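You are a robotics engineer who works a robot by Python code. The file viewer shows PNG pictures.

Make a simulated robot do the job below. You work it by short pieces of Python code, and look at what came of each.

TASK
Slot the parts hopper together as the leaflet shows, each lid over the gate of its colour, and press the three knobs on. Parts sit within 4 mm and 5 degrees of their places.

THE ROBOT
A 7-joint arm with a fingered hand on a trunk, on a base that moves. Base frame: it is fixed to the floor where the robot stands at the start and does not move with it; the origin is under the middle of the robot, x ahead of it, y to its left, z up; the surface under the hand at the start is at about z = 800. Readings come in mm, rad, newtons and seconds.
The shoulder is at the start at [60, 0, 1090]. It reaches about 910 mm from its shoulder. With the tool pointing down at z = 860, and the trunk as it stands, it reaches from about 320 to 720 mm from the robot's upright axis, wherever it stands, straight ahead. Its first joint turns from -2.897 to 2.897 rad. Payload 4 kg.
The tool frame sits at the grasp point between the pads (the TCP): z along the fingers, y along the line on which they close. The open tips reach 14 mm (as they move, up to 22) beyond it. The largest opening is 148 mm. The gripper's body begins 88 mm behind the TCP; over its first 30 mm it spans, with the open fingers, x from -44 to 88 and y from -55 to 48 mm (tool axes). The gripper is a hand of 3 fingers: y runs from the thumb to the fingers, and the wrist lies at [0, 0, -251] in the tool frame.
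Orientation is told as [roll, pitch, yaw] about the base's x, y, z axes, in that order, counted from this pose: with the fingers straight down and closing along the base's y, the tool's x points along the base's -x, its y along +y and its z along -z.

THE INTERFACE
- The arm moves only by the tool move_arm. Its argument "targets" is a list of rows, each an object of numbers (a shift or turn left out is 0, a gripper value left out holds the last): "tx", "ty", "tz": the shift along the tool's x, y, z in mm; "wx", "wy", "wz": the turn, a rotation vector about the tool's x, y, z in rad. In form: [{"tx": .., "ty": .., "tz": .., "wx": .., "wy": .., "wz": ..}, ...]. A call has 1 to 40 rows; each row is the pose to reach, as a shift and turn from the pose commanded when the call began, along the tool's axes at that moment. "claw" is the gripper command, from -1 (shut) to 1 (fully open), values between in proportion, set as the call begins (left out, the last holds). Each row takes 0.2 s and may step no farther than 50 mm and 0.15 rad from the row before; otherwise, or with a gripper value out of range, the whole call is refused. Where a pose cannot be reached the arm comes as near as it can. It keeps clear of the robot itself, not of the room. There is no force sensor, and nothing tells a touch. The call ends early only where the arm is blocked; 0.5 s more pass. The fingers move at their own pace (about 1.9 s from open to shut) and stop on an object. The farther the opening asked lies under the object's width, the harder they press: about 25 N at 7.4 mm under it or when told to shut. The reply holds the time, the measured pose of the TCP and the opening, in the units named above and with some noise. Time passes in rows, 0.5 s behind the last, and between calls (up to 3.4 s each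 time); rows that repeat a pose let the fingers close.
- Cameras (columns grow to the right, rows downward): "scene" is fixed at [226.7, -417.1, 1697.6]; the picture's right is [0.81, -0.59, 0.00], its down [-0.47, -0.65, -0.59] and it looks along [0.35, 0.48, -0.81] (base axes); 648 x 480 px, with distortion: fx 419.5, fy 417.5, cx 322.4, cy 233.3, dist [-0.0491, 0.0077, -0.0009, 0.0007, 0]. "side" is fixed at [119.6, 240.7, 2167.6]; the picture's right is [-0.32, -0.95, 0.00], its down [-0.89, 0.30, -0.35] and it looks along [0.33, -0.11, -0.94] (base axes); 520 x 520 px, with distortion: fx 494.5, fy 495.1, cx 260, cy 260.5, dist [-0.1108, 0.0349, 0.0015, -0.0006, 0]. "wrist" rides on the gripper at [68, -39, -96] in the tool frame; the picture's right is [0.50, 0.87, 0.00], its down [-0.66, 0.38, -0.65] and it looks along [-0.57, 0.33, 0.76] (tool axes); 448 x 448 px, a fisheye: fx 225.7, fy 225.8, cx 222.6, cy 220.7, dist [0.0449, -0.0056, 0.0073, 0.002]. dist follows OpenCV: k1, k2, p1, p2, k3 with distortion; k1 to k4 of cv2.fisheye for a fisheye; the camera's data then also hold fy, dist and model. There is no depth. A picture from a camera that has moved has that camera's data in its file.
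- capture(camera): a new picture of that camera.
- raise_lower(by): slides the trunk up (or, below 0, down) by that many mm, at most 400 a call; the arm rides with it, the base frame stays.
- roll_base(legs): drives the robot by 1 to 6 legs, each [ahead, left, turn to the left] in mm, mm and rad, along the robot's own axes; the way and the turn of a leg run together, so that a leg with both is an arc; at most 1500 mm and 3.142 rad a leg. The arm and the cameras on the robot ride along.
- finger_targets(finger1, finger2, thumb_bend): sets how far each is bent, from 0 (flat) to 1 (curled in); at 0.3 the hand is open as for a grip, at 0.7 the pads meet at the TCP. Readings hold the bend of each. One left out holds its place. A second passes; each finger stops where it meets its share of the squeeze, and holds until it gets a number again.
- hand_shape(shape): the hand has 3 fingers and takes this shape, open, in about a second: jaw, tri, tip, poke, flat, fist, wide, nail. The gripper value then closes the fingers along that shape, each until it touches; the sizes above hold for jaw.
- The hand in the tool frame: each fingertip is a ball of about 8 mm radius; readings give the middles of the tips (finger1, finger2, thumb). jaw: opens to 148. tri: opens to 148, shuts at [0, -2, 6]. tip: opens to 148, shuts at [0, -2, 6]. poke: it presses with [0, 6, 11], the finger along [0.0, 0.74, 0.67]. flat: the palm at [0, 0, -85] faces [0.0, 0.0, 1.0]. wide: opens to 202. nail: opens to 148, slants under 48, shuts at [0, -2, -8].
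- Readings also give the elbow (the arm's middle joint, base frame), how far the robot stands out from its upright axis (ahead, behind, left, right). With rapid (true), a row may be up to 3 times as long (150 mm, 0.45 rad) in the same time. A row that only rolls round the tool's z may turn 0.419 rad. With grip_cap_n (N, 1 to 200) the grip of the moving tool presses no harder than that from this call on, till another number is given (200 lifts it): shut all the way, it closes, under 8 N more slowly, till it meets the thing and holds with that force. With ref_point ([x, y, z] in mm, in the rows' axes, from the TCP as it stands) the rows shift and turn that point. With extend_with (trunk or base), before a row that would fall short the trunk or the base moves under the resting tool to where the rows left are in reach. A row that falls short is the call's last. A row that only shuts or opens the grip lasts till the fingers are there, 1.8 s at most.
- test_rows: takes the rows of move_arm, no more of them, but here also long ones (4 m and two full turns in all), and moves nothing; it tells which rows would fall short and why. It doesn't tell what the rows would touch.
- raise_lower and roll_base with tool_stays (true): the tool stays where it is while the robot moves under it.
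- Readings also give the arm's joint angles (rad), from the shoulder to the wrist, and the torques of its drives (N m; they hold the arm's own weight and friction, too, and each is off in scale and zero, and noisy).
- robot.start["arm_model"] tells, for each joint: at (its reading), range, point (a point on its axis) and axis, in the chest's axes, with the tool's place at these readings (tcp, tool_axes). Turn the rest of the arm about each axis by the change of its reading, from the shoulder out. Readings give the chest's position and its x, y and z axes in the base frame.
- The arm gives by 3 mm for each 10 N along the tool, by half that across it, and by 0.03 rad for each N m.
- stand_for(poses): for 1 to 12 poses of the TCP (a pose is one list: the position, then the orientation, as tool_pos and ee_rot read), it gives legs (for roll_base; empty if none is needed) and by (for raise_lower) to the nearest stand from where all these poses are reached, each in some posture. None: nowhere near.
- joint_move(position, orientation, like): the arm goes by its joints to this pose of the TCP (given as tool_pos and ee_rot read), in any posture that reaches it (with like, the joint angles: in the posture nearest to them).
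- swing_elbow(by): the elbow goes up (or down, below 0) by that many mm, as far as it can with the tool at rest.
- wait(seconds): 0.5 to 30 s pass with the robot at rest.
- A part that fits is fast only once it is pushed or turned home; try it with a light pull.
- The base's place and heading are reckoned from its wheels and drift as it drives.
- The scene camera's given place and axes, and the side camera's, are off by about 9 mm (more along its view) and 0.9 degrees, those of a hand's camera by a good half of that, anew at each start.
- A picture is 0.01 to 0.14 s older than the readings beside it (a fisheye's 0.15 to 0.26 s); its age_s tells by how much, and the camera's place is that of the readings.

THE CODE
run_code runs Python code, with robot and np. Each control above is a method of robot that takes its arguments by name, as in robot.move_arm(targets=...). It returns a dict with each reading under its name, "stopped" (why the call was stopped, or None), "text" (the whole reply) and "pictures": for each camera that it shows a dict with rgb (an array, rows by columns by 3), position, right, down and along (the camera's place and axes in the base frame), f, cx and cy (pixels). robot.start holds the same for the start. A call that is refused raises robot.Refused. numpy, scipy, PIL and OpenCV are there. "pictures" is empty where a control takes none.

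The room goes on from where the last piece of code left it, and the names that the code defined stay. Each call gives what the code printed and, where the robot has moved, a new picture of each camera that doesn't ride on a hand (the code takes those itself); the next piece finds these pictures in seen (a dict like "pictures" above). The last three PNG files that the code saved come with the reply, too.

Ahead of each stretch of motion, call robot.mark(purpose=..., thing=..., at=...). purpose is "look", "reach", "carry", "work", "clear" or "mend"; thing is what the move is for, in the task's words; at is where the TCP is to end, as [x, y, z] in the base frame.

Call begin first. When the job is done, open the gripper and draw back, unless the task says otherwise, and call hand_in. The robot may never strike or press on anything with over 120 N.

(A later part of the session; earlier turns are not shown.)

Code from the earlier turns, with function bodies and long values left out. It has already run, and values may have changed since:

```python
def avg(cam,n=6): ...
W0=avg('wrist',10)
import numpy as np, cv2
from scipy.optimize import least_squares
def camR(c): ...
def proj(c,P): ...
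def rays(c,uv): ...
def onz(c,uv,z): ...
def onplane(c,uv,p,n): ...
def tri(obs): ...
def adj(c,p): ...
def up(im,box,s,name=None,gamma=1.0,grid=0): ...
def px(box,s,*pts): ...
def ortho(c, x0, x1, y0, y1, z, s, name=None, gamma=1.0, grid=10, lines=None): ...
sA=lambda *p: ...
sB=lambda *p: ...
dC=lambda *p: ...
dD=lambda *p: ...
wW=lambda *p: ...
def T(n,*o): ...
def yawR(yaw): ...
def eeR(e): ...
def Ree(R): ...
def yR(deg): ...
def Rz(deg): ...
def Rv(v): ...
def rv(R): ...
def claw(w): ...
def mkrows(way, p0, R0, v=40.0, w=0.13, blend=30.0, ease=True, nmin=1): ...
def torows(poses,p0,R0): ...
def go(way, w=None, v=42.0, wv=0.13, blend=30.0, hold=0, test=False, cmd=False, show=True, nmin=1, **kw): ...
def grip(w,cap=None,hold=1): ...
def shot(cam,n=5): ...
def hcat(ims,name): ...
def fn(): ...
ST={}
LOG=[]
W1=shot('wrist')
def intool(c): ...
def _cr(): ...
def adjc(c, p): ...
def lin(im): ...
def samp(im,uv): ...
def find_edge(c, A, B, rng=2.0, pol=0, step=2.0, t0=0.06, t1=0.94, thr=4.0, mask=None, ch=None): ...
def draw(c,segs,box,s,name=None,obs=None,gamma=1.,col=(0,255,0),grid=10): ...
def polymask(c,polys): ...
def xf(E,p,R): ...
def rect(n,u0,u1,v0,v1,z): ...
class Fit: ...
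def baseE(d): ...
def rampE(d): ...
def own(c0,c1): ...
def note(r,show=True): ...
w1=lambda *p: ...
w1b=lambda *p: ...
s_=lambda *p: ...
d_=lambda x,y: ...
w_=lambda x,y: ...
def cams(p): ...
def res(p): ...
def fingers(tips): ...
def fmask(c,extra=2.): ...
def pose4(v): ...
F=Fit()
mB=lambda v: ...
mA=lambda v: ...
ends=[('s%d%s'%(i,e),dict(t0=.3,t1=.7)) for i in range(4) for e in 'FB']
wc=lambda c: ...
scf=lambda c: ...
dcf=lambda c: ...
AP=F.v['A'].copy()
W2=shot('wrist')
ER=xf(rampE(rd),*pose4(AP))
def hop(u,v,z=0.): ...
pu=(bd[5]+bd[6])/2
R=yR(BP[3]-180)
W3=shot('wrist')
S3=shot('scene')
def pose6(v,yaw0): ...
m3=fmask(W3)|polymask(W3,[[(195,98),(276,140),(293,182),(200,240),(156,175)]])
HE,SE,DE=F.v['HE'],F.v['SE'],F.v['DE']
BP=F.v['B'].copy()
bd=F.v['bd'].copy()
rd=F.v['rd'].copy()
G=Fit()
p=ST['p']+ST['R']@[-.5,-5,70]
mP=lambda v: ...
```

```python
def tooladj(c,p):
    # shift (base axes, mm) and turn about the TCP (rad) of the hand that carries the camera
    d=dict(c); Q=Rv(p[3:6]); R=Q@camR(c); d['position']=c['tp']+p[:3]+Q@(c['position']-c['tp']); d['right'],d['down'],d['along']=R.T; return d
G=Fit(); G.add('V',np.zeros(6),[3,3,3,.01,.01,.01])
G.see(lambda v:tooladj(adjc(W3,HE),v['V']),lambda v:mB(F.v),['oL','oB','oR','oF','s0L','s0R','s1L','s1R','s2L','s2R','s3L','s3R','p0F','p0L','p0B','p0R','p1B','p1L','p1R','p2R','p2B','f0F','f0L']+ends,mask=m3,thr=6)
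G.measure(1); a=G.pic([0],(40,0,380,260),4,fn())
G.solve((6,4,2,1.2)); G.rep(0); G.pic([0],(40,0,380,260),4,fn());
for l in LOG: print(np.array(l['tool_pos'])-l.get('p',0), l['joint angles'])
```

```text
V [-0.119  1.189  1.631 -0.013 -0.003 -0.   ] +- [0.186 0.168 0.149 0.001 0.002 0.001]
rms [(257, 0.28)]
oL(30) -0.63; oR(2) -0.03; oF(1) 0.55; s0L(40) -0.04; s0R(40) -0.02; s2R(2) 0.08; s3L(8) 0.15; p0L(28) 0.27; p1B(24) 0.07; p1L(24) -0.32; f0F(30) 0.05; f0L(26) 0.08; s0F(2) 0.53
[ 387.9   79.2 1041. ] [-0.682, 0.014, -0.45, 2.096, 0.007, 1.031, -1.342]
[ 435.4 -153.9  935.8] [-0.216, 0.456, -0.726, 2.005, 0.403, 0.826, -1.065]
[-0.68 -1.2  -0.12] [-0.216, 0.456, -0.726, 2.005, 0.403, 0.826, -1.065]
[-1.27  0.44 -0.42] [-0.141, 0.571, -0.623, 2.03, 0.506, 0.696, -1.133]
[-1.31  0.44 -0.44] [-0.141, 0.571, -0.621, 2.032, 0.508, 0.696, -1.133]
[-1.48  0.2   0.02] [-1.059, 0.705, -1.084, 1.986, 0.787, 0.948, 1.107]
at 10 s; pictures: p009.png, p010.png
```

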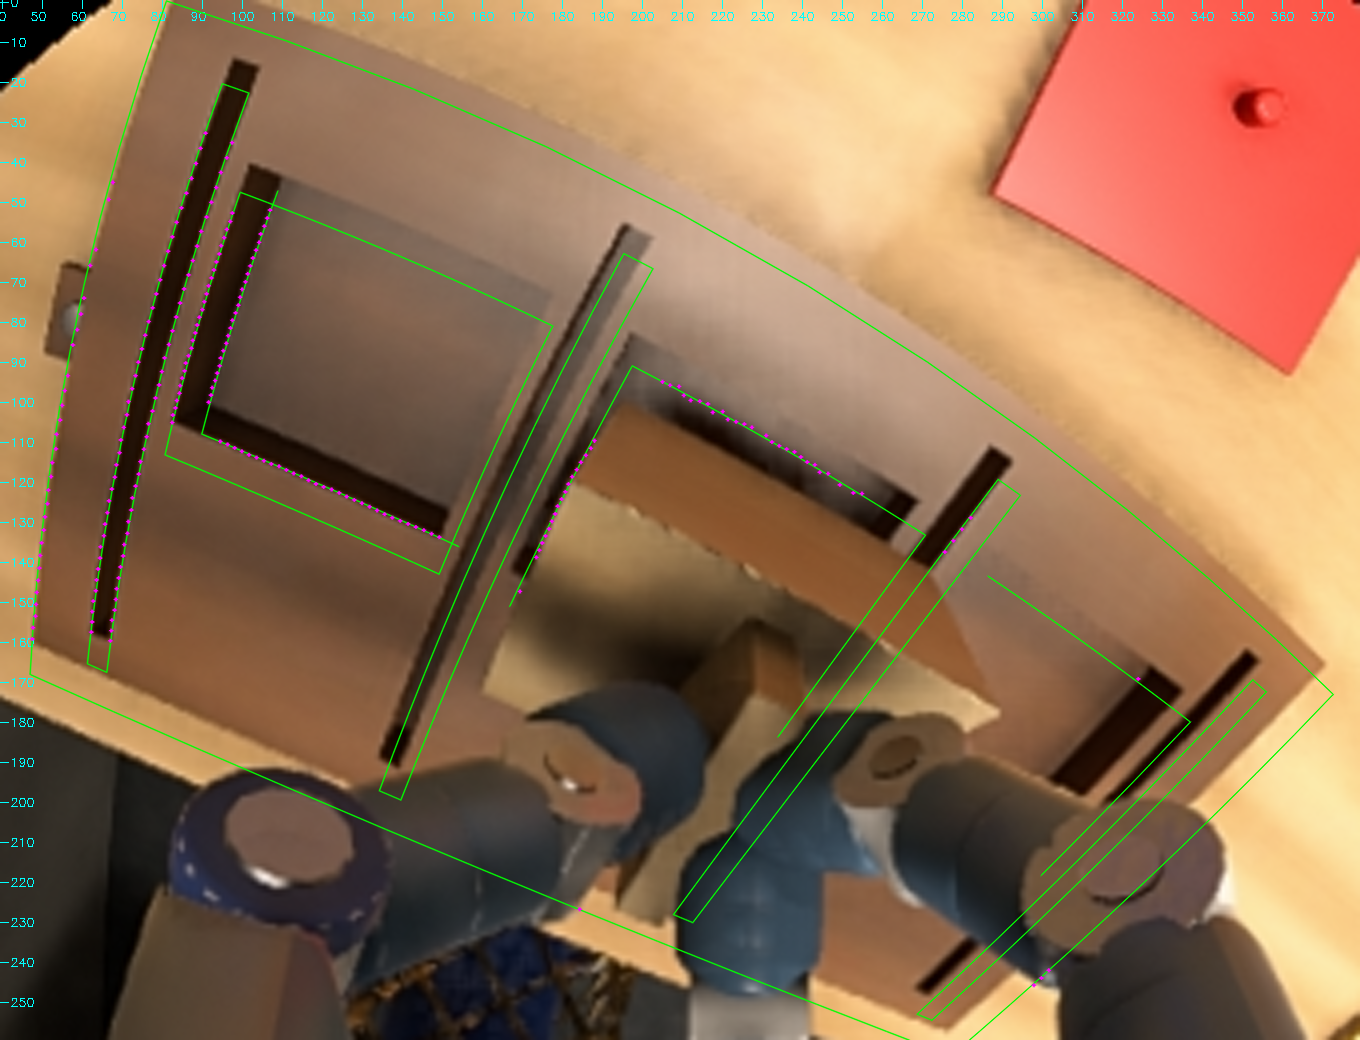

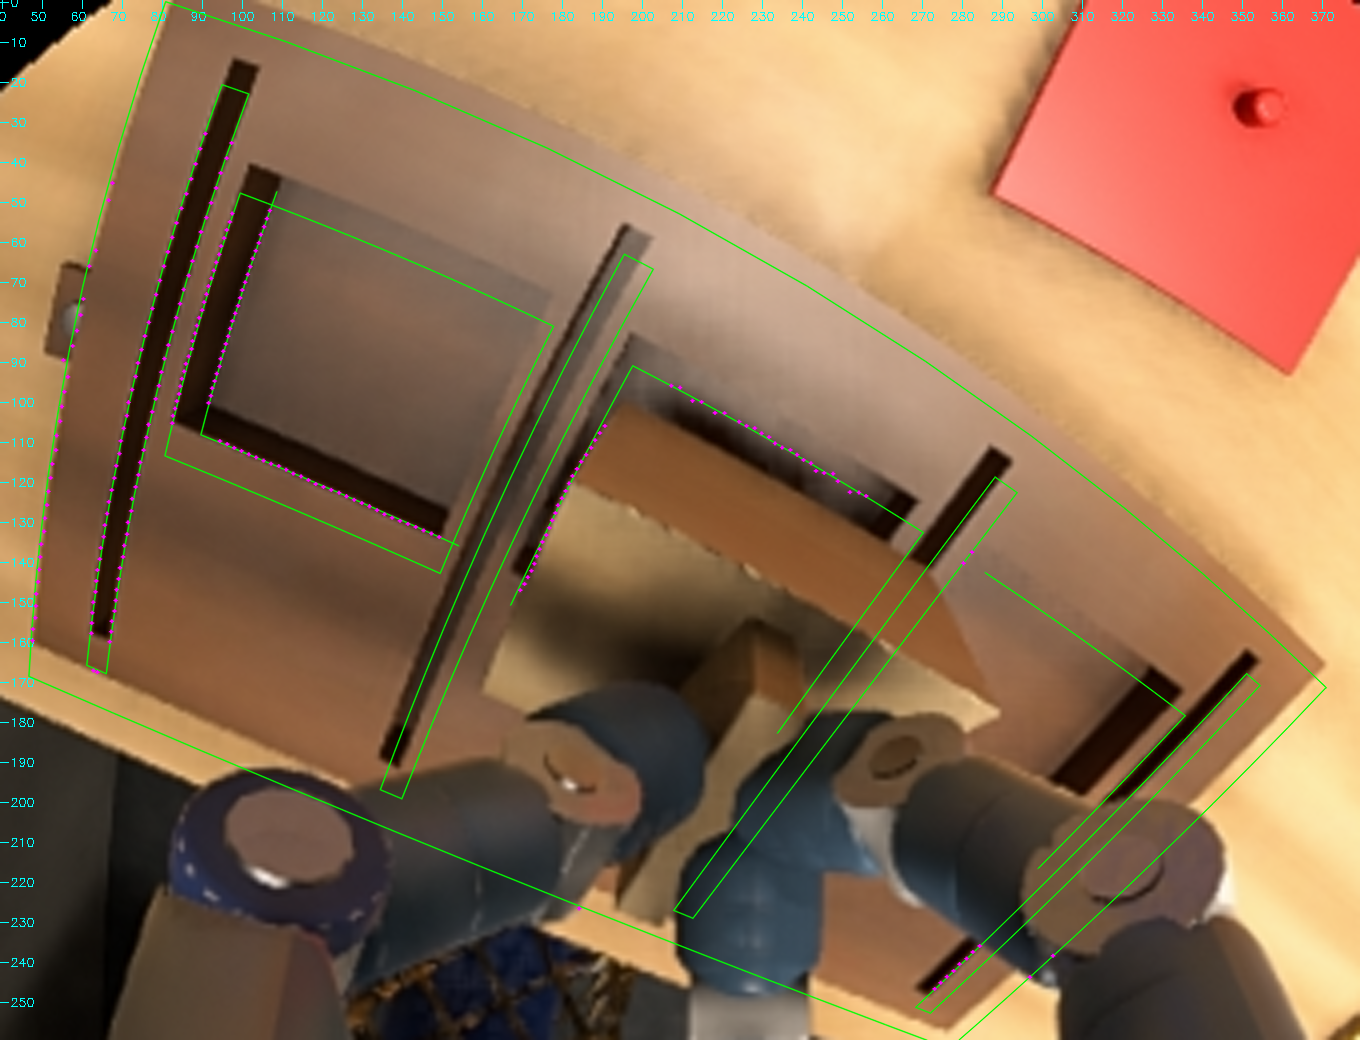

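```python
def pnp(c,corr,sig=(5,.01)):
    X=np.array([a for a,b in corr],float); U=np.array([b for a,b in corr],float)
    so=least_squares(lambda p:np.r_[((proj(tooladj(c,p),X)-U)/.5).ravel(),p[:3]/sig[0],p[3:]/sig[1]],np.zeros(6),x_scale=[1,1,1,.01,.01,.01])
    print('pnp',so.x[:3],np.degrees(so.x[3:]),'res',np.round(proj(tooladj(c,so.x),X)-U,1).ravel()); return so.x
q=lambda *p:px((40,0),4,p); L,Wd,pt,sl,sw,pu0,pu1,pw,dep=bd
v3=pnp(adjc(W3,HE),[(hop(sl/2,1.5*pt),q(247,62)),(hop(-sl/2,1.5*pt),q(102,636)),(hop(-sl/2,.5*pt),q(389,765)),(hop(sl/2,-.5*pt),q(1002,453)),(hop(sl/2,-1.5*pt),q(1251,655)),(hop(-sl/2,-1.5*pt),q(923,992)),(hop(L/2,-Wd/2),q(1326,664))])
F.items=F.items[:8]
kW3=['oL','oB','oR','oF','s0L','s0R','s1L','s1R','s2L','s2R','s3L','s3R','p0F','p0L','p0B','p0R','p1B','p1L','p1R','p2R','p2B','f0F','f0L']+ends
for n,v0 in(('V0',0),('V1',0),('V2',0),('V3',v3)):
    F.add(n,np.zeros(6),[1.5,1.5,1.5,.004,.004,.004]); F.v[n]=F.v[n]+v0
wv_=lambda c,n:(lambda v:tooladj(adjc(c,v['HE']),v[n]))
for i,(c,n) in{0:(W0,'V0'),4:(W0,'V0'),1:(W1,'V1'),5:(W1,'V1')}.items(): F.items[i]['camf']=wv_(c,n)
F.see(wv_(W3,'V3'),mB,kW3,mask=m3,thr=6)
F.see(wv_(W2,'V2'),mB,['oR','s3L','s3R','oB'],mask=fmask(W2),thr=6)
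F.solve((2,1.5)); F.rep(8); F.pic([8],(40,0,380,260),4,fn());
```

```text
pnp [-4.79 -3.42  6.33] [ 0.11 -0.24  0.09] res [ 0.   0.3 -0.4  0.1  0.2 -0.4  0.   0.2  0.4 -0.1 -0.3 -0.1 -0.   0. ]
HE [-0.979  5.276  3.143 -0.008  0.005  0.002] +- [0.892 1.552 1.68  0.002 0.003 0.003]
SE [-1.904  2.136 10.177  0.014 -0.01   0.014] +- [2.594 2.622 2.762 0.002 0.003 0.003]
DE [-5.088  1.325 -8.97   0.004 -0.001  0.001] +- [4.421 4.673 3.664 0.003 0.003 0.004]
B [445.44  101.333 830.285   1.586] +- [0.934 0.889 2.279 0.207]
bd [162.795 297.963  85.416 139.699   6.153  -6.946  51.542  68.34   17.327] +- [0.481 0.84  0.241 0.424 0.039 0.084 0.164 0.202 0.11 ]
A [ 439.57  -150.269  806.89   108.641] +- [0.997 0.931 2.328 0.226]
rd [57.573 67.368 17.701 56.443 43.146  7.564 74.65 ] +- [0.256 0.236 0.535 0.337 0.434 0.086 0.486]
V0 [ 0.985 -1.038 -1.639  0.002 -0.002 -0.   ] +- [1.179 1.17  0.812 0.002 0.002 0.002]
V1 [-0.196  0.651 -1.76   0.001 -0.001  0.   ] +- [0.959 0.892 0.789 0.002 0.002 0.002]
V2 [ 0.432  0.611 -0.824 -0.001 -0.    -0.001] +- [1.044 0.899 0.962 0.004 0.003 0.002]
V3 [-1.551 -1.023  4.482 -0.    -0.002  0.002] +- [1.313 1.307 0.778 0.002 0.002 0.002]
rms [(688, 0.15), (299, 0.14), (322, 0.13), (345, 0.11), (95, 0.15), (200, 0.15), (94, 0.14), (48, 0.23), (511, 0.15), (116, 0.11)]
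oL(38) -0.09; oB(32) 0.05; oR(9) -0.21; oF(8) 0.11; s0L(40) 0.10; s0R(40) 0.02; s1L(34) 0.21; s1R(32) 0.01; s2L(6) -0.08; s2R(6) 0.05; s3L(10) -0.13; s3R(7) -0.21; p0F(32) -0.00; p0L(29) -0.01; p0B(36) 0.00; p0R(17) 0.20; p1B(19) -0.00; p1L(29) -0.01; p1R(3) -0.11; p2B(15) -0.00; f0F(30) 0.01; f0L(27) -0.01; s0F(2) 0.06; s0B(2) -0.11; s1B(2) 0.04; s2B(2) 0.08; s3F(2) 0.11; s3B(2) 0.18
at 10 s; pictures: p011.png
```

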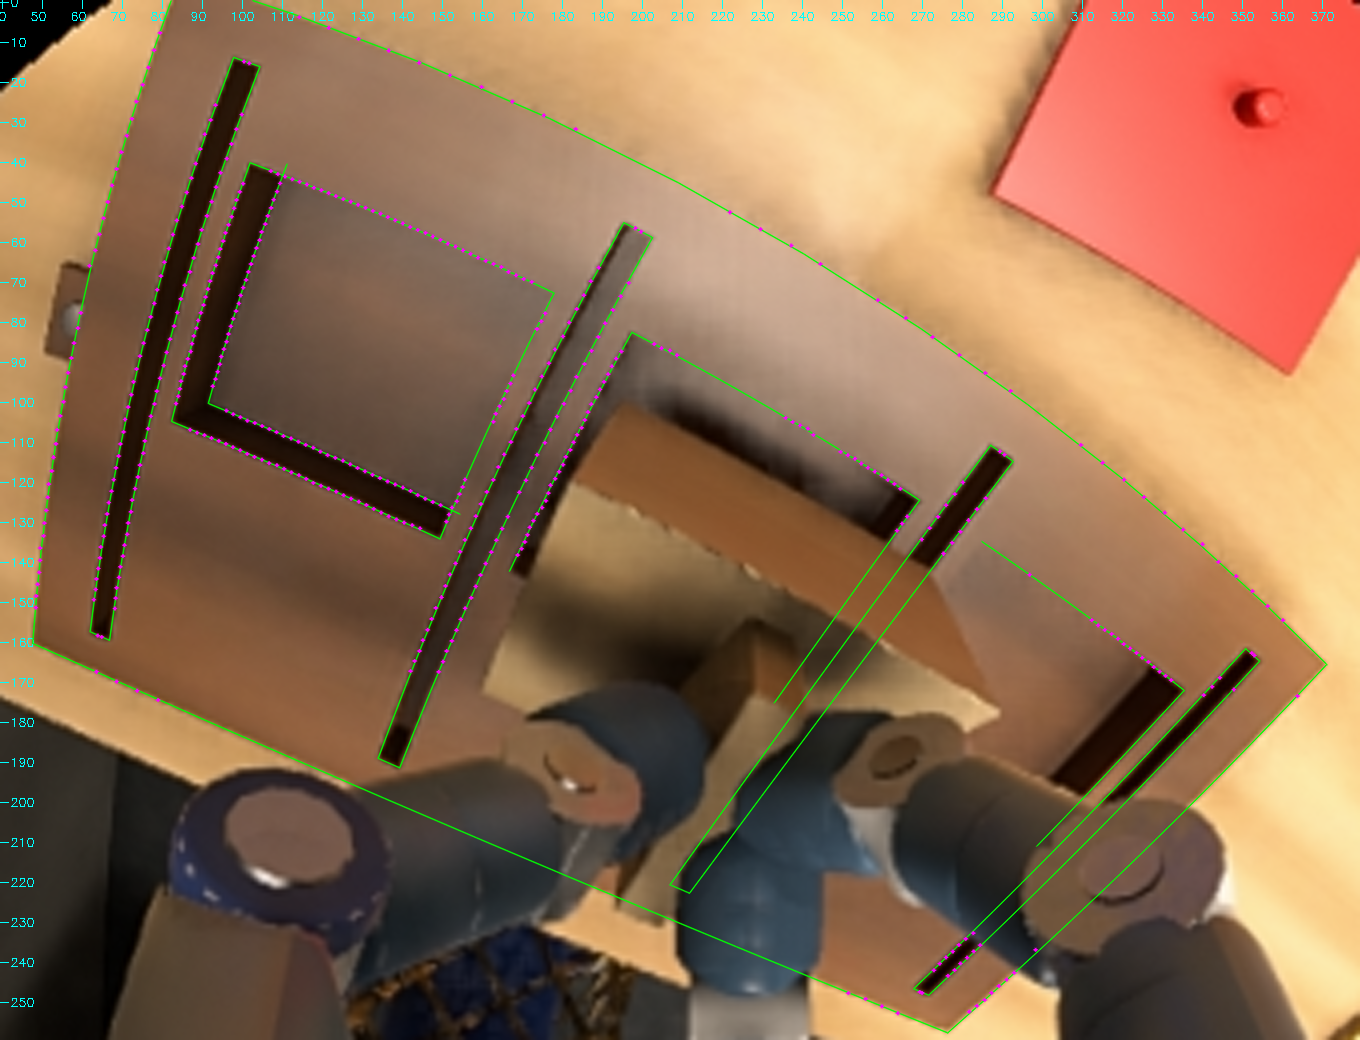

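```python
note(ST['r']); W3b=shot('wrist'); print(W3b['age_s'],W3['age_s'],W3b['position'],W3['position'])
print(np.abs(W3b['rgbf']-W3['rgbf']).mean())
hcat([up(W3['rgbf'],(140,50,310,240),5,grid=10),up(W3b['rgbf'],(140,50,310,240),5,grid=10)],fn())
r=robot.capture(camera='wrist'); print(r['taken'],r['text'])
```

```text
t 10.0 p [464.88  94.7  915.68] rpy [  -0.22   -0.02 -178.25] (read [463.4, 94.9, 915.7] ) w 9.5 tips [[5.2, 3.6, 4.6], [-5.3, 4.9, 2.9], [0.8, -12.6, 5.7]] 
  q [-1.059, 0.705, -1.084, 1.986, 0.787, 0.948, 1.107] tq [0.27, -13.64, -5.04, -4.61, 0.09, 0.0, -0.03] base [1.3, -0.7, 0.001] chest z 1089.9  
0.224 0.224 [ 531.7  135.4 1011.8] [ 531.7  135.4 1011.8]
4.5615163
 taken
at 10 s; pictures: p012.png
```

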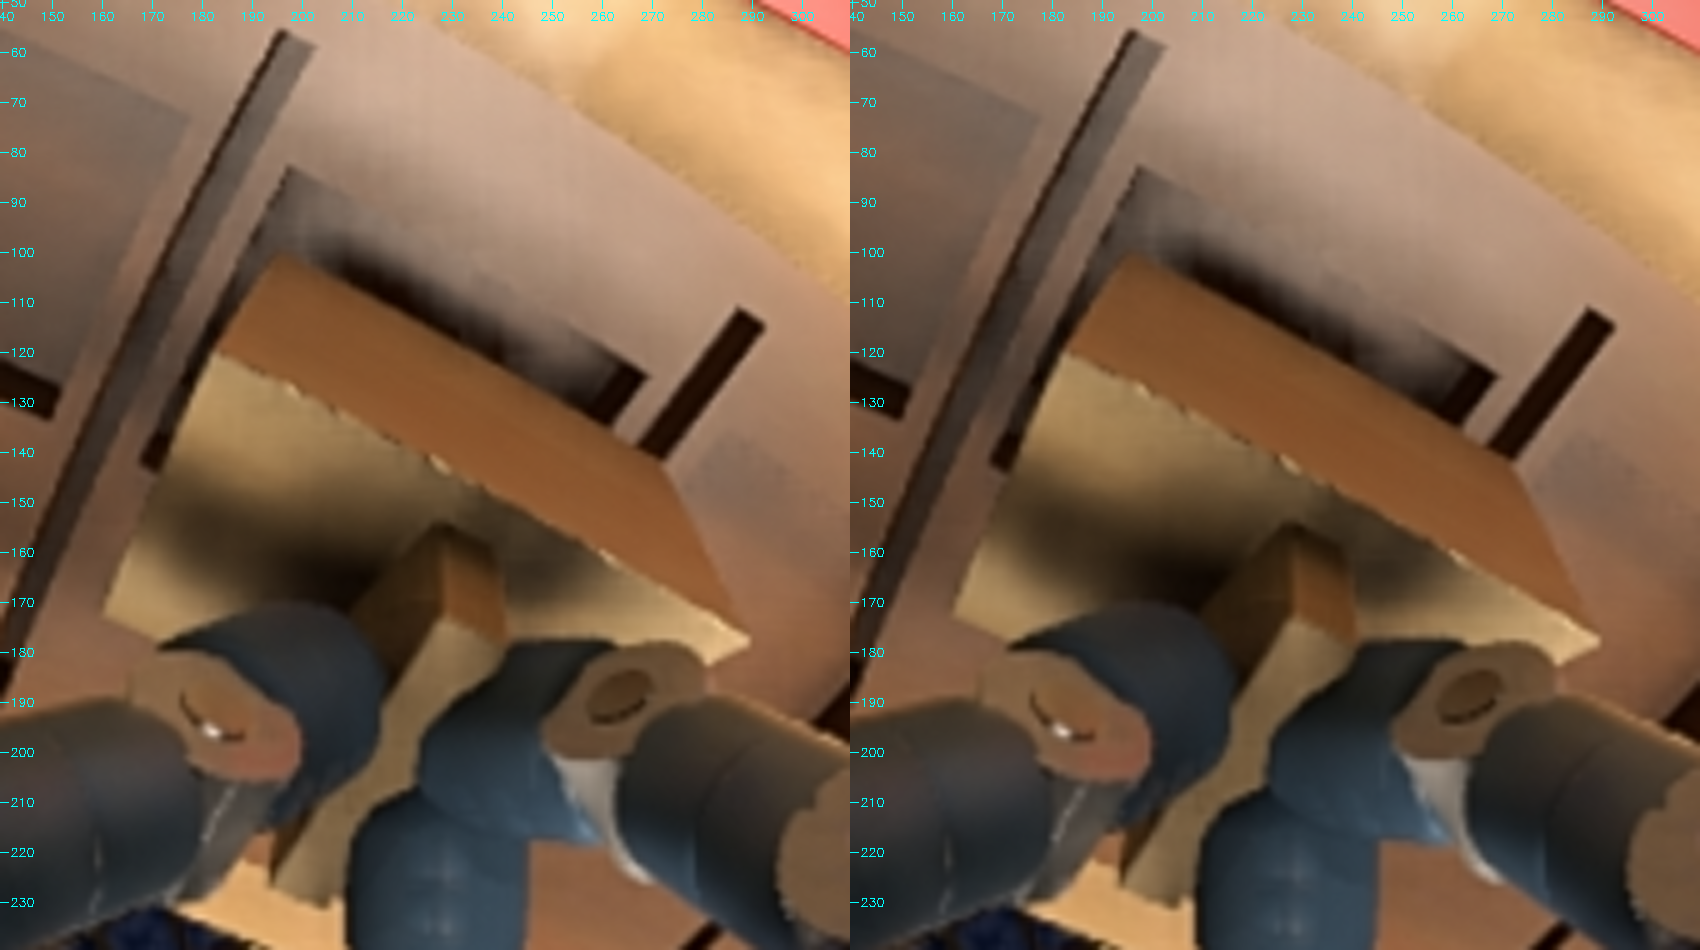

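```python
note(robot.wait(seconds=0.5)); W4=shot('wrist'); S4=shot('scene'); print(W4['age_s'])
G=Fit(); G.add('V',np.zeros(6),[5,5,5,.01,.01,.01]); 
hcat([up(W3['rgbf'],(140,50,310,240),5,grid=10),up(W4['rgbf'],(140,50,310,240),5,grid=10)],fn())
```

```text
t 10.5 p [464.71  94.49 915.79] rpy [  -0.27    0.02 -178.15] (read [463.3, 94.7, 915.9] ) w 9.5 tips [[5.2, 3.6, 4.6], [-5.3, 4.9, 2.9], [0.8, -12.6, 5.7]] 
  q [-1.059, 0.705, -1.084, 1.986, 0.787, 0.946, 1.105] tq [0.21, -13.0, -5.14, -4.72, 0.04, 0.07, 0.0] base [1.3, -0.7, 0.001] chest z 1089.9  
0.199
at 11 s; pictures: scene, side, p013.png
```

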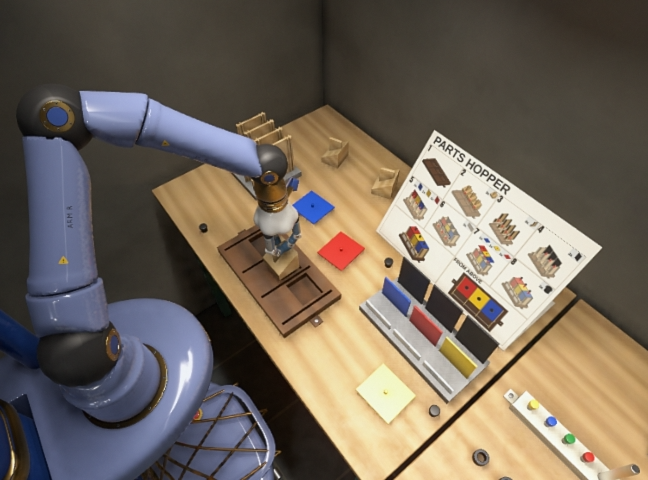

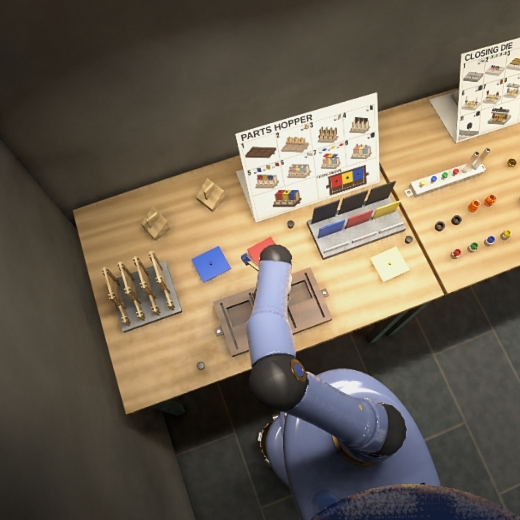

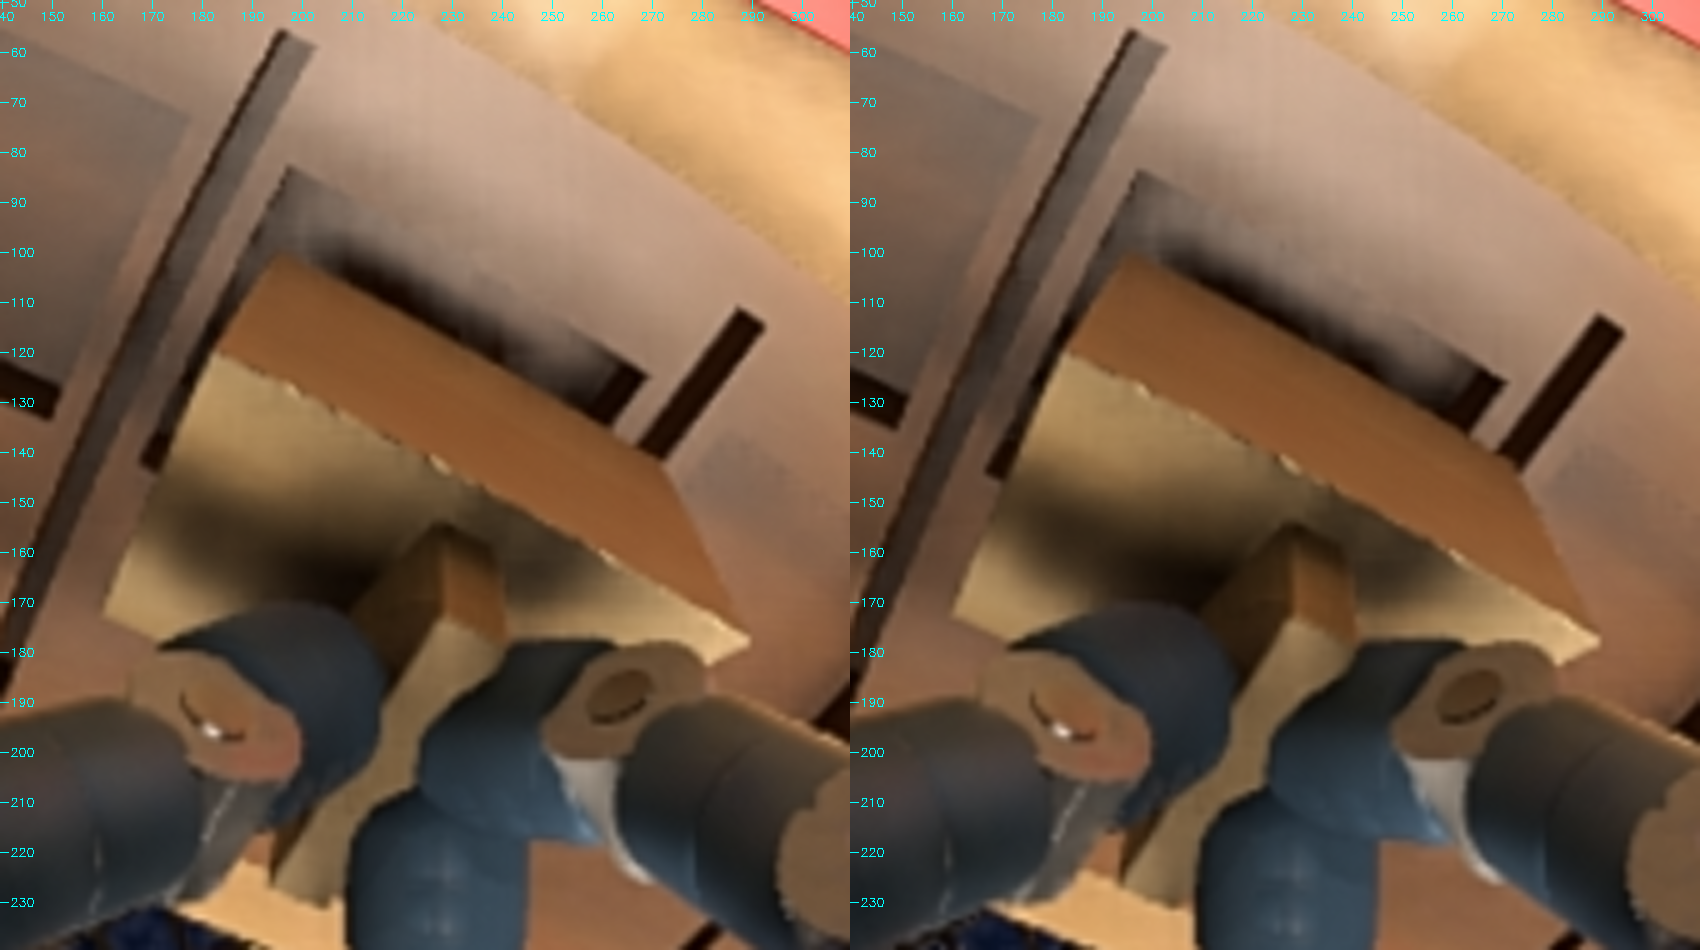

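```python
tight=np.array([.25,.25,.25,.001,.001,.001]); loose=np.array([4,4,4,.02,.02,.02])
F.pri['V0']=(np.zeros(6),tight);F.pri['V2']=(np.zeros(6),tight);F.pri['V1']=(np.zeros(6),loose);F.pri['V3']=(np.zeros(6),loose)
F.add('V4',np.zeros(6),tight); F.v['V4']=F.v['V3']-[0,0,3,0,0,0]
F.see(wv_(W4,'V4'),mB,kW3,mask=m3,thr=6)
F.solve((3,2,1.5)); F.rep(10); F.pic([10],(40,0,380,260),4,fn());
```

```text
HE [-1.899  4.416  4.102 -0.01   0.005  0.003] +- [0.334 1.362 1.553 0.001 0.002 0.001]
SE [-0.923  2.464  5.082  0.014 -0.01   0.013] +- [2.225 2.551 2.152 0.002 0.002 0.002]
DE [ -5.974   1.164 -16.918   0.004  -0.001   0.   ] +- [4.37  4.659 2.437 0.003 0.003 0.002]
B [445.747 101.936 828.193   1.61 ] +- [0.223 0.208 2.083 0.109]
bd [164.032 300.161  86.029 140.747   6.231  -6.975  51.949  68.815  17.469] +- [0.228 0.352 0.101 0.216 0.031 0.067 0.088 0.094 0.085]
A [ 439.925 -151.475  804.786  108.678] +- [0.44  0.286 2.127 0.147]
rd [57.977 67.829 17.751 56.825 43.486  7.613 75.097] +- [0.216 0.169 0.537 0.311 0.424 0.085 0.455]
V0 [ 0.092 -0.093 -0.225  0.    -0.001  0.001] +- [0.243 0.243 0.202 0.001 0.001 0.001]
V1 [ 0.218  0.478 -1.229  0.001  0.001  0.001] +- [0.503 0.292 0.34  0.002 0.002 0.001]
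V2 [-0.009  0.141 -0.149 -0.     0.    -0.001] +- [0.244 0.235 0.232 0.001 0.001 0.001]
V3 [-0.103 -0.845  4.925  0.002 -0.003  0.003] +- [0.285 0.267 0.199 0.001 0.002 0.001]
V4 [-0.088 -0.065  0.358 -0.001 -0.001  0.   ] +- [0.246 0.246 0.183 0.001 0.001 0.001]
rms [(688, 0.15), (299, 0.14), (322, 0.12), (345, 0.11), (95, 0.15), (200, 0.16), (94, 0.14), (48, 0.24), (511, 0.15), (117, 0.15), (504, 0.15)]
oL(38) 0.00; oB(30) -0.01; oR(11) -0.21; oF(8) 0.09; s0L(40) 0.01; s0R(40) 0.01; s1L(33) 0.11; s1R(31) 0.10; s2L(6) -0.03; s2R(6) -0.10; s3L(8) -0.13; s3R(7) -0.21; p0F(32) 0.00; p0L(30) -0.00; p0B(37) 0.00; p0R(16) 0.10; p1B(16) 0.10; p1L(30) -0.10; p1R(2) -0.21; p2B(13) -0.11; f0F(30) 0.01; f0L(28) -0.01; s0F(2) 0.20; s0B(2) -0.09; s1B(2) 0.06; s2B(2) 0.05; s3F(2) -0.10; s3B(2) -0.00
at 11 s; pictures: p014.png
```

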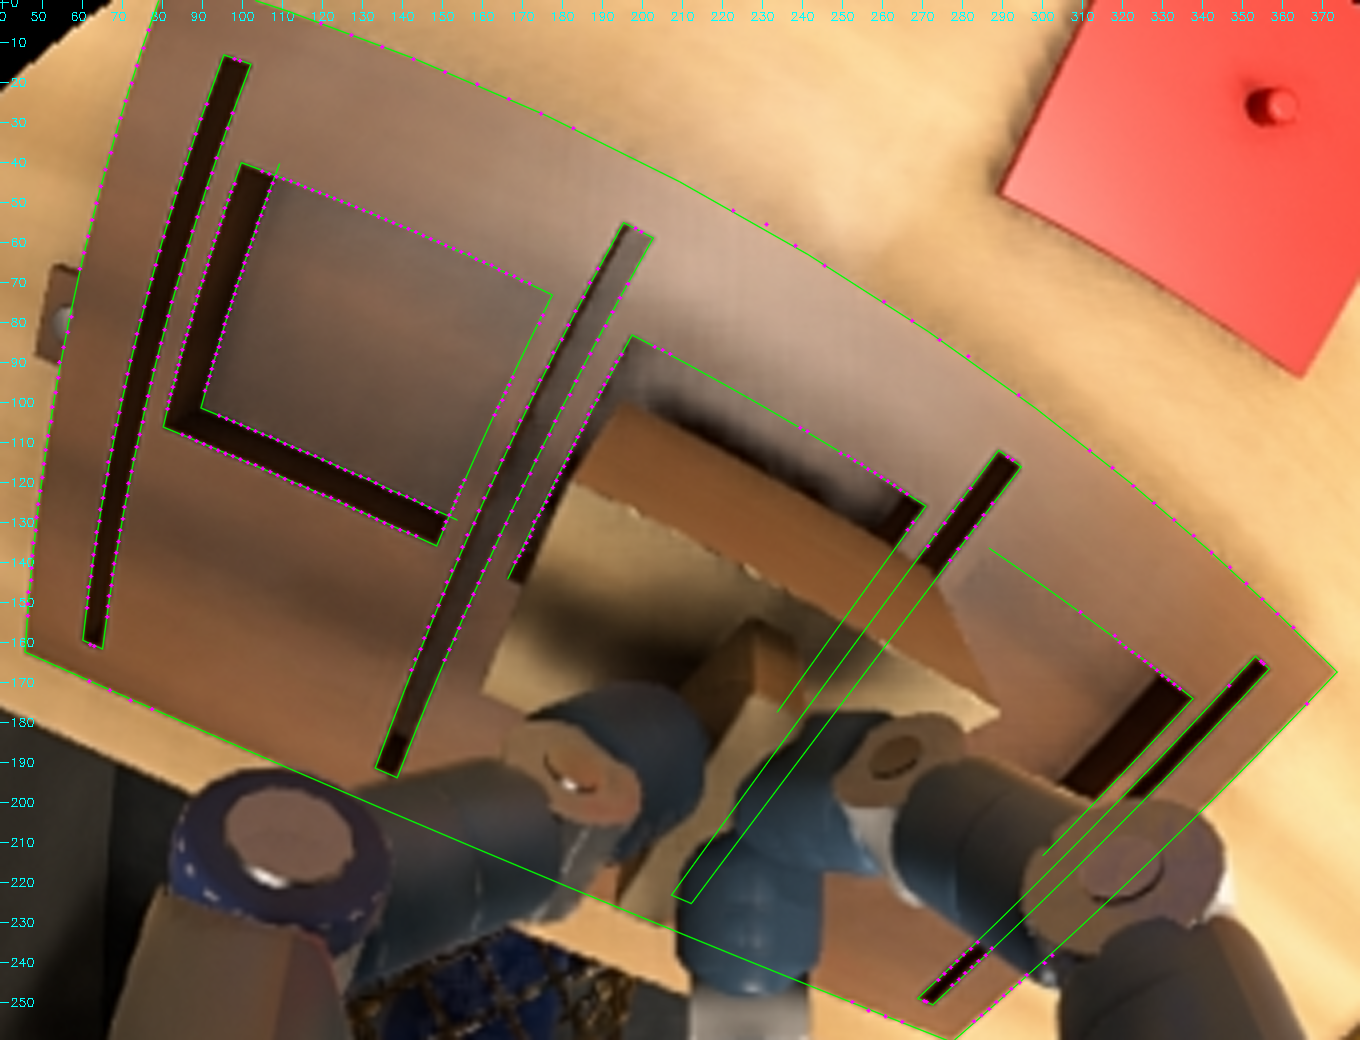

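```python
HE,SE,DE=F.v['HE'].copy(),F.v['SE'].copy(),F.v['DE'].copy(); BP=F.v['B'].copy(); bd=F.v['bd'].copy(); rd=F.v['rd'].copy(); pu=(bd[5]+bd[6])/2
c4=F.items[10]['camf'](F.v)
G=Fit(); G.add('P',[464.5,101.5,843,0,0,0],[5,5,5,5,5,5])
mP=lambda v:xf(rampE(rd),*pose6(v['P'],BP[3]))
G.see(lambda v:c4,mP,['tB','bB','vBL','vBR','tL','tR','finL','finR','fvBL','fvBR'],mask=fmask(W4),thr=3)
G.see(lambda v:adjc(S4,SE),mP,['bR','bF','vFR','vBR','vFL','tF',('tR',dict(t1=.9))],thr=3)
G.solve((4,2,1.5)); G.rep(0); G.rep(1); print('target',hop(pu,0))
hcat([G.pic([0],(140,70,310,240),6),G.pic([1],(255,235,310,290),16,alledges=False)],fn())
print(intool(adjc(W4,HE))['position'])
```

```text
P [464.355 104.351 838.066   3.813  -2.744  -0.386] +- [0.123 0.19  0.428 0.217 0.183 0.155]
rms [(79, 0.6), (51, 0.97)]
bB(31) 0.10; vBL(10) 0.18; vBR(13) -0.27; tL(10) 0.03; finL(4) -0.46; fvBL(5) 0.17; fvBR(6) 0.10
bR(10) 0.76; bF(11) -0.97; vFR(2) 0.28; vBR(4) 0.00; vFL(2) 0.19; tF(11) 0.65; tR(11) -0.54
target [468.23 102.57 828.19]
[ 61.83 -37.63 -95.79]
at 11 s; pictures: p015.png
```

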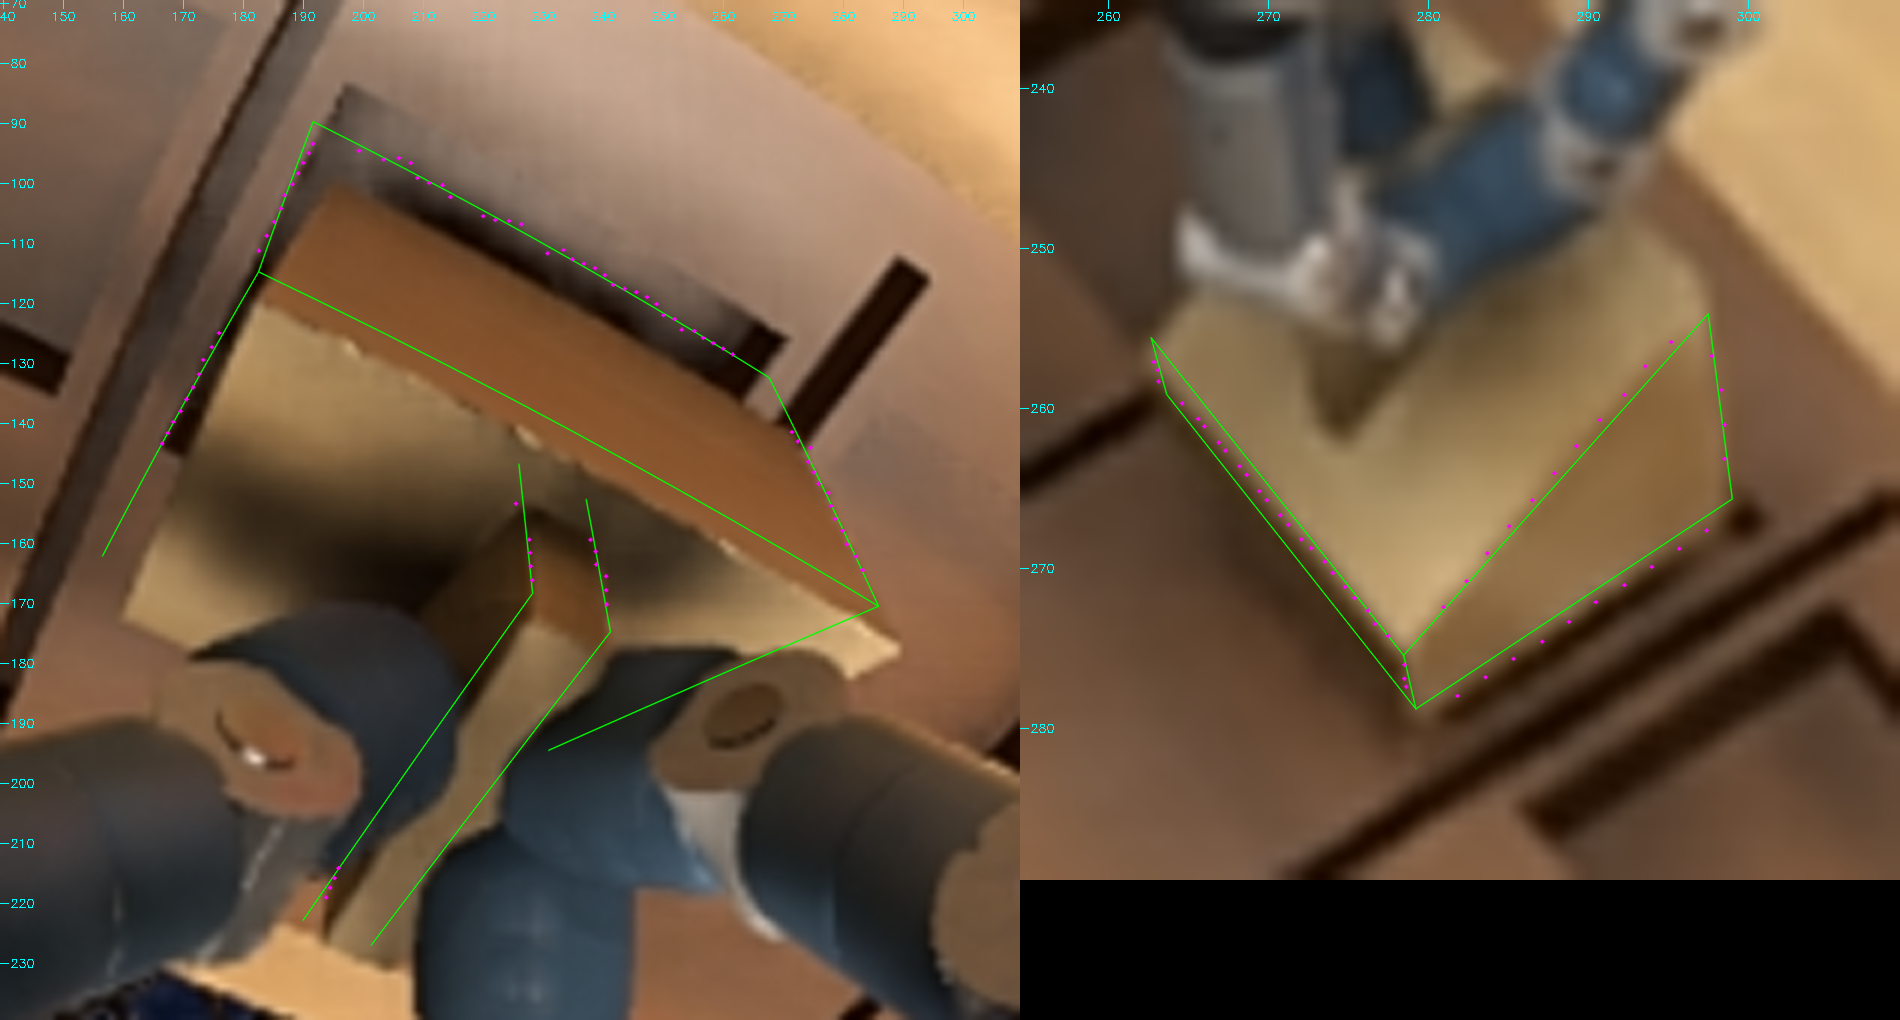

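```python
def init(G,corr):
    # corr: (camera, model fn, edge name, end 0/1, pixel)
    ks=list(G.v); sz=np.cumsum([0]+[len(G.v[k]) for k in ks]); sg=np.concatenate([G.pri[k][1] for k in ks]); m=np.concatenate([G.pri[k][0] for k in ks])
    un=lambda x:{k:(m+x*sg)[sz[i]:sz[i+1]] for i,k in enumerate(ks)}
    rs=lambda v:np.concatenate([proj(c(v) if callable(c) else c,mf(v)[k][e])[0]-uv for c,mf,k,e,uv in corr])
    so=least_squares(lambda x:np.r_[rs(un(x))/.6,x],np.zeros(len(m))); G.v=un(so.x); print('init res',np.round(rs(G.v),1))
q=lambda *p:px((140,70),6,p)
G.v['P']=np.array([462.,100,843,0,0,0]); G.pri['P']=(G.v['P'].copy(),G.pri['P'][1])
init(G,[(c4,mP,'vBL',0,q(331,179)),(c4,mP,'vBL',1,q(257,301)),(c4,mP,'vBR',0,q(794,434)),(c4,mP,'vBR',1,q(901,650)),(c4,mP,'vFL',1,q(123,617))])
G.items[1]['sig']=.8
G.solve((2,1.5,1.2)); G.rep(0); G.rep(1); print('target',hop(pu,0))
hcat([G.pic([0],(140,70,310,240),6),G.pic([1],(255,235,310,290),16,alledges=False)],fn())
```

```text
init res [ 0.   0.  -0.   0.2  0.2  0.2  0.1 -0.3 -0.3 -0.2]
P [460.423  98.266 843.941  -0.426   0.272   0.735] +- [0.076 0.114 0.303 0.134 0.074 0.101]
rms [(133, 0.17), (40, 0.21)]
tB(30) -0.05; bB(38) -0.00; vBL(10) -0.09; vBR(12) -0.09; tL(20) 0.11; finL(11) 0.01; fvBL(7) 0.17; fvBR(5) 0.27
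bR(10) 0.29; vFR(2) 0.20; vBR(5) 0.10; vFL(1) -0.80; tF(10) 0.09; tR(12) 0.03
target [468.23 102.57 828.19]
at 11 s; pictures: p016.png
```

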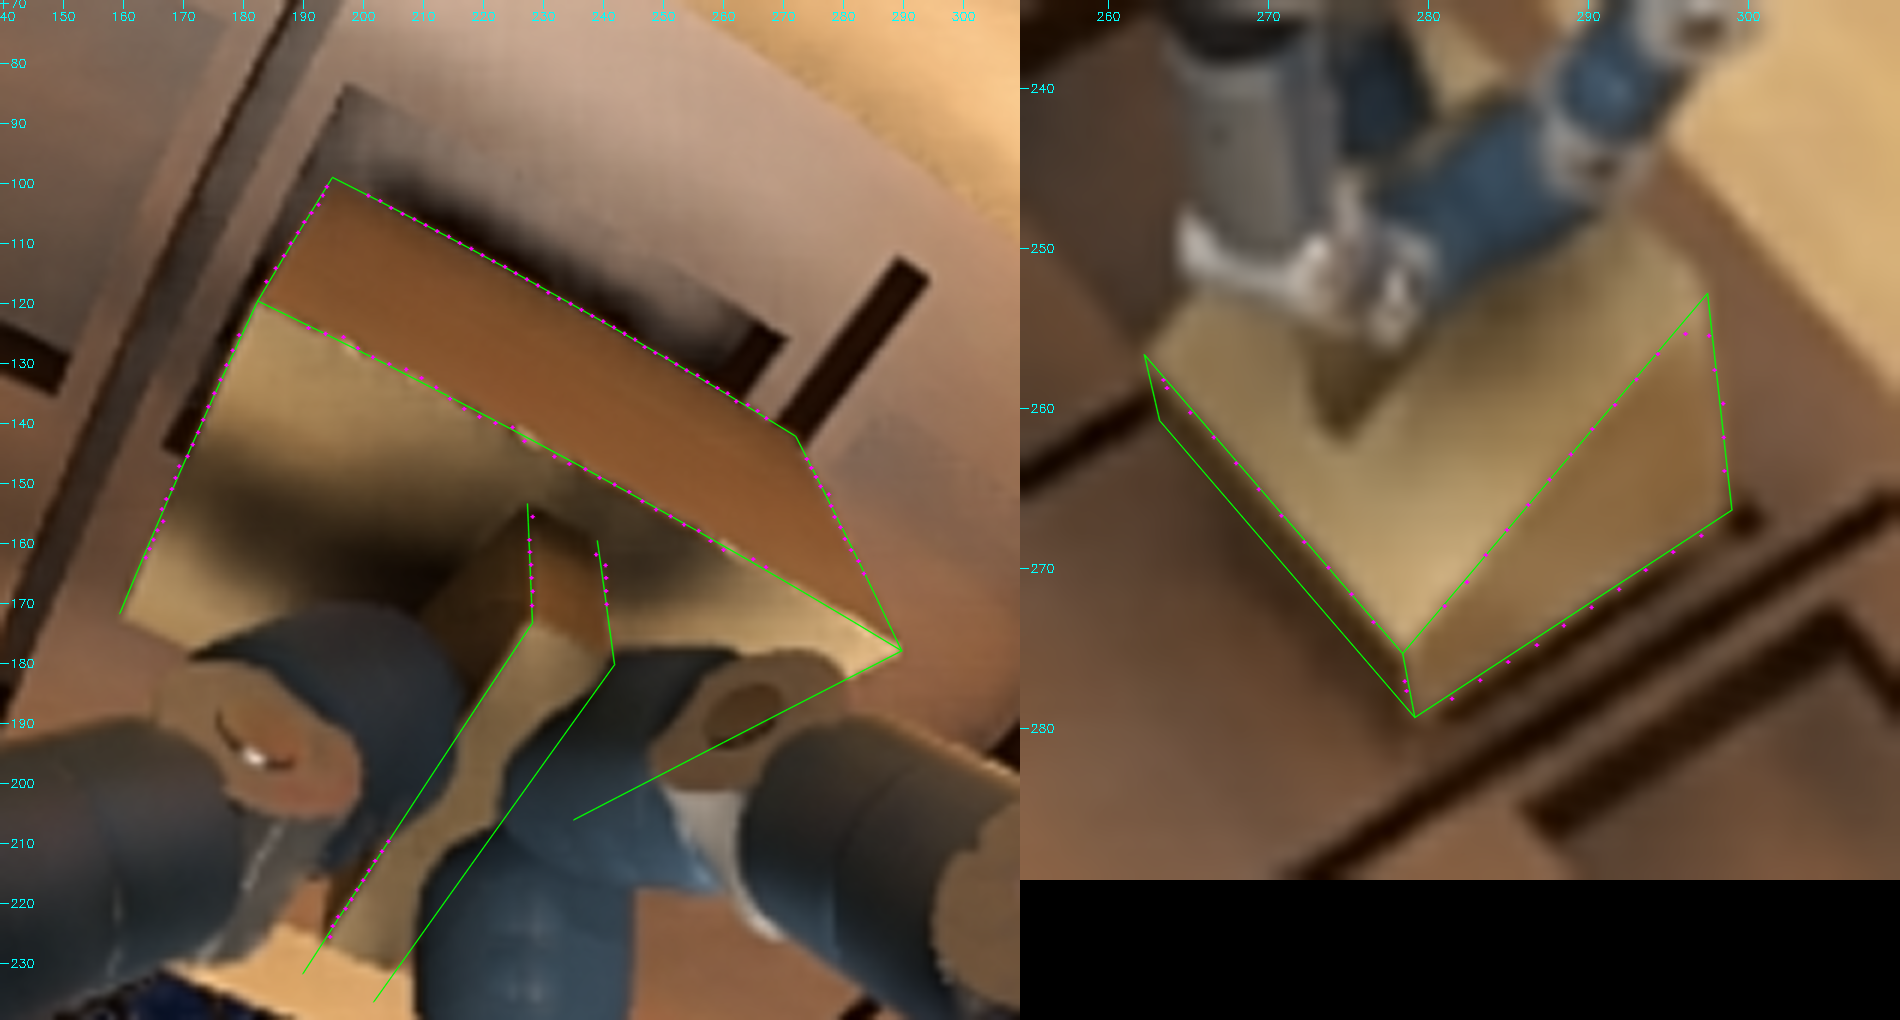

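```python
def inhand(po,Ro): return ST['R'].T@(po-ST['p']),ST['R'].T@Ro
def toolfor(h,po,Ro): R=Ro@h[1].T; return po-R@h[0],R
H=inhand(*pose6(G.v['P'],BP[3])); print(H[0])
go([toolfor(H,hop(pu,0,3),Rz(BP[3]))],v=10,hold=1)
def regbase(c,keys,mask,v0=None,rngs=(2,1.2),show=True):
    B=Fit(); B.add('V',np.zeros(6),[2,2,2,.004,.004,.004])
    if v0 is not None: B.v['V']=np.array(v0,float)
    EB=xf(baseE(bd),*pose4(BP)); cf=lambda v:tooladj(adjc(c,HE),v['V'])
    B.see(cf,lambda v:EB,keys,mask=mask,thr=6); B.solve(rngs,show); return cf(B.v),B
W5=shot('wrist'); c5,B=regbase(W5,kW3,m3)
po,Ro=ST['p']+ST['R']@H[0],ST['R']@H[1]
G=Fit(); G.add('P',[*po,*np.degrees(rv(Rz(BP[3]).T@Ro))],[2,2,2,2,2,2]); print(G.v)
G.see(lambda v:c5,mP,['tB','bB','vBL','vBR','tL','finL','fvBL','fvBR'],mask=fmask(W5),thr=3)
G.solve((2,1.2)); print('target',hop(pu,0))
hcat([G.pic([0],(140,70,310,240),6),B.pic([0],(40,0,380,260),3)],fn())
```

```text
[-4.18 -3.57 71.87]
t 11.4 p [471.16  97.15 903.76] rpy [  -0.51    0.16 -179.14] (read [471.5, 97.4, 902.7] ) w 9.5 tips [[5.2, 3.6, 4.6], [-5.3, 4.9, 2.9], [0.8, -12.6, 5.7]] 
  q [-1.026, 0.738, -1.047, 1.969, 0.824, 0.932, 1.107] tq [-0.09, -14.15, -5.26, -4.25, 0.04, 0.01, 0.02] base [1.3, -0.7, 0.001] chest z 1089.9  
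V [ 0.885  0.566 -0.466  0.001 -0.003  0.009] +- [0.1   0.068 0.086 0.001 0.001 0.   ]
rms [(463, 0.14)]
{'P': array([467.12, 101.3 , 831.91,  -0.19,   0.13,  -0.25])}
P [467.913 101.517 831.505  -0.535   0.342   0.307] +- [0.108 0.163 0.401 0.187 0.12  0.127]
rms [(91, 0.26)]
target [468.23 102.57 828.19]
at 11 s; pictures: scene, side
```

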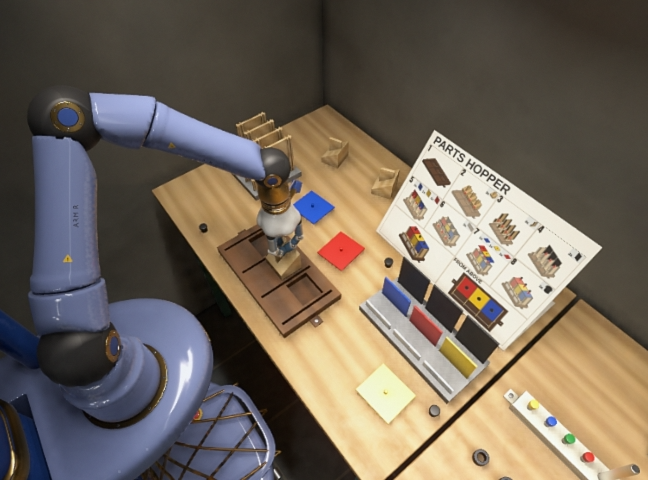

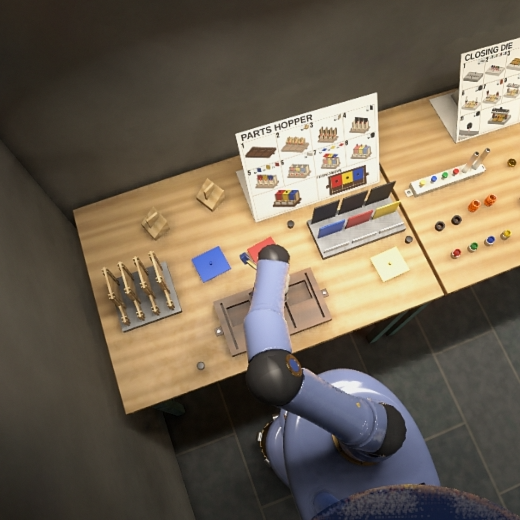

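```python
def objmove(po,Ro,targets,**kw):
    # move the held thing, now seen at (po,Ro), through the given poses; shifts count from the last aim
    H=inhand(po,Ro); return go([toolfor(H,p,R) for p,R in targets],**kw)
po,Ro=pose6(G.v['P'],BP[3])
objmove(po,Ro,[(hop(pu,0,2.5),Rz(BP[3])),(hop(pu,0,-4),Rz(BP[3]))],v=2.5,blend=0,hold=1)
W6=shot('wrist'); c6,B=regbase(W6,kW3,m3)
G=Fit(); G.add('P',[*hop(pu,0,-4),0,0,0],[2,2,2,2,2,2])
G.see(lambda v:c6,mP,['tB','vBL','vBR','tL','finL','fvBL','fvBR'],mask=fmask(W6),thr=3)
G.solve((2,1.2)); print('target',hop(pu,0))
hcat([G.pic([0],(140,70,310,240),6,alledges=True),up(W6['rgbf'],(140,70,310,240),5)],fn())
```

```text
t 12.7 p [471.92  98.34 895.8 ] rpy [  -1.12    0.73 -179.09] (read [472.3, 98.6, 896.2] ) w 9.5 tips [[5.2, 3.6, 4.6], [-5.3, 4.9, 2.9], [0.8, -12.6, 5.7]] 
  q [-1.011, 0.74, -1.026, 1.979, 0.848, 0.909, 1.086] tq [0.14, -13.75, -5.13, -4.56, 0.07, 0.04, -0.01] base [1.3, -0.7, 0.001] chest z 1089.9  
V [ 0.631  0.149  1.006  0.001 -0.    -0.001] +- [0.105 0.07  0.084 0.001 0.001 0.001]
rms [(425, 0.15)]
P [468.624 103.025 824.647   0.05    0.127  -0.009] +- [0.208 0.162 0.477 0.199 0.263 0.139]
rms [(91, 0.35)]
target [468.23 102.57 828.19]
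at 13 s; pictures: scene, side, p018.png
```

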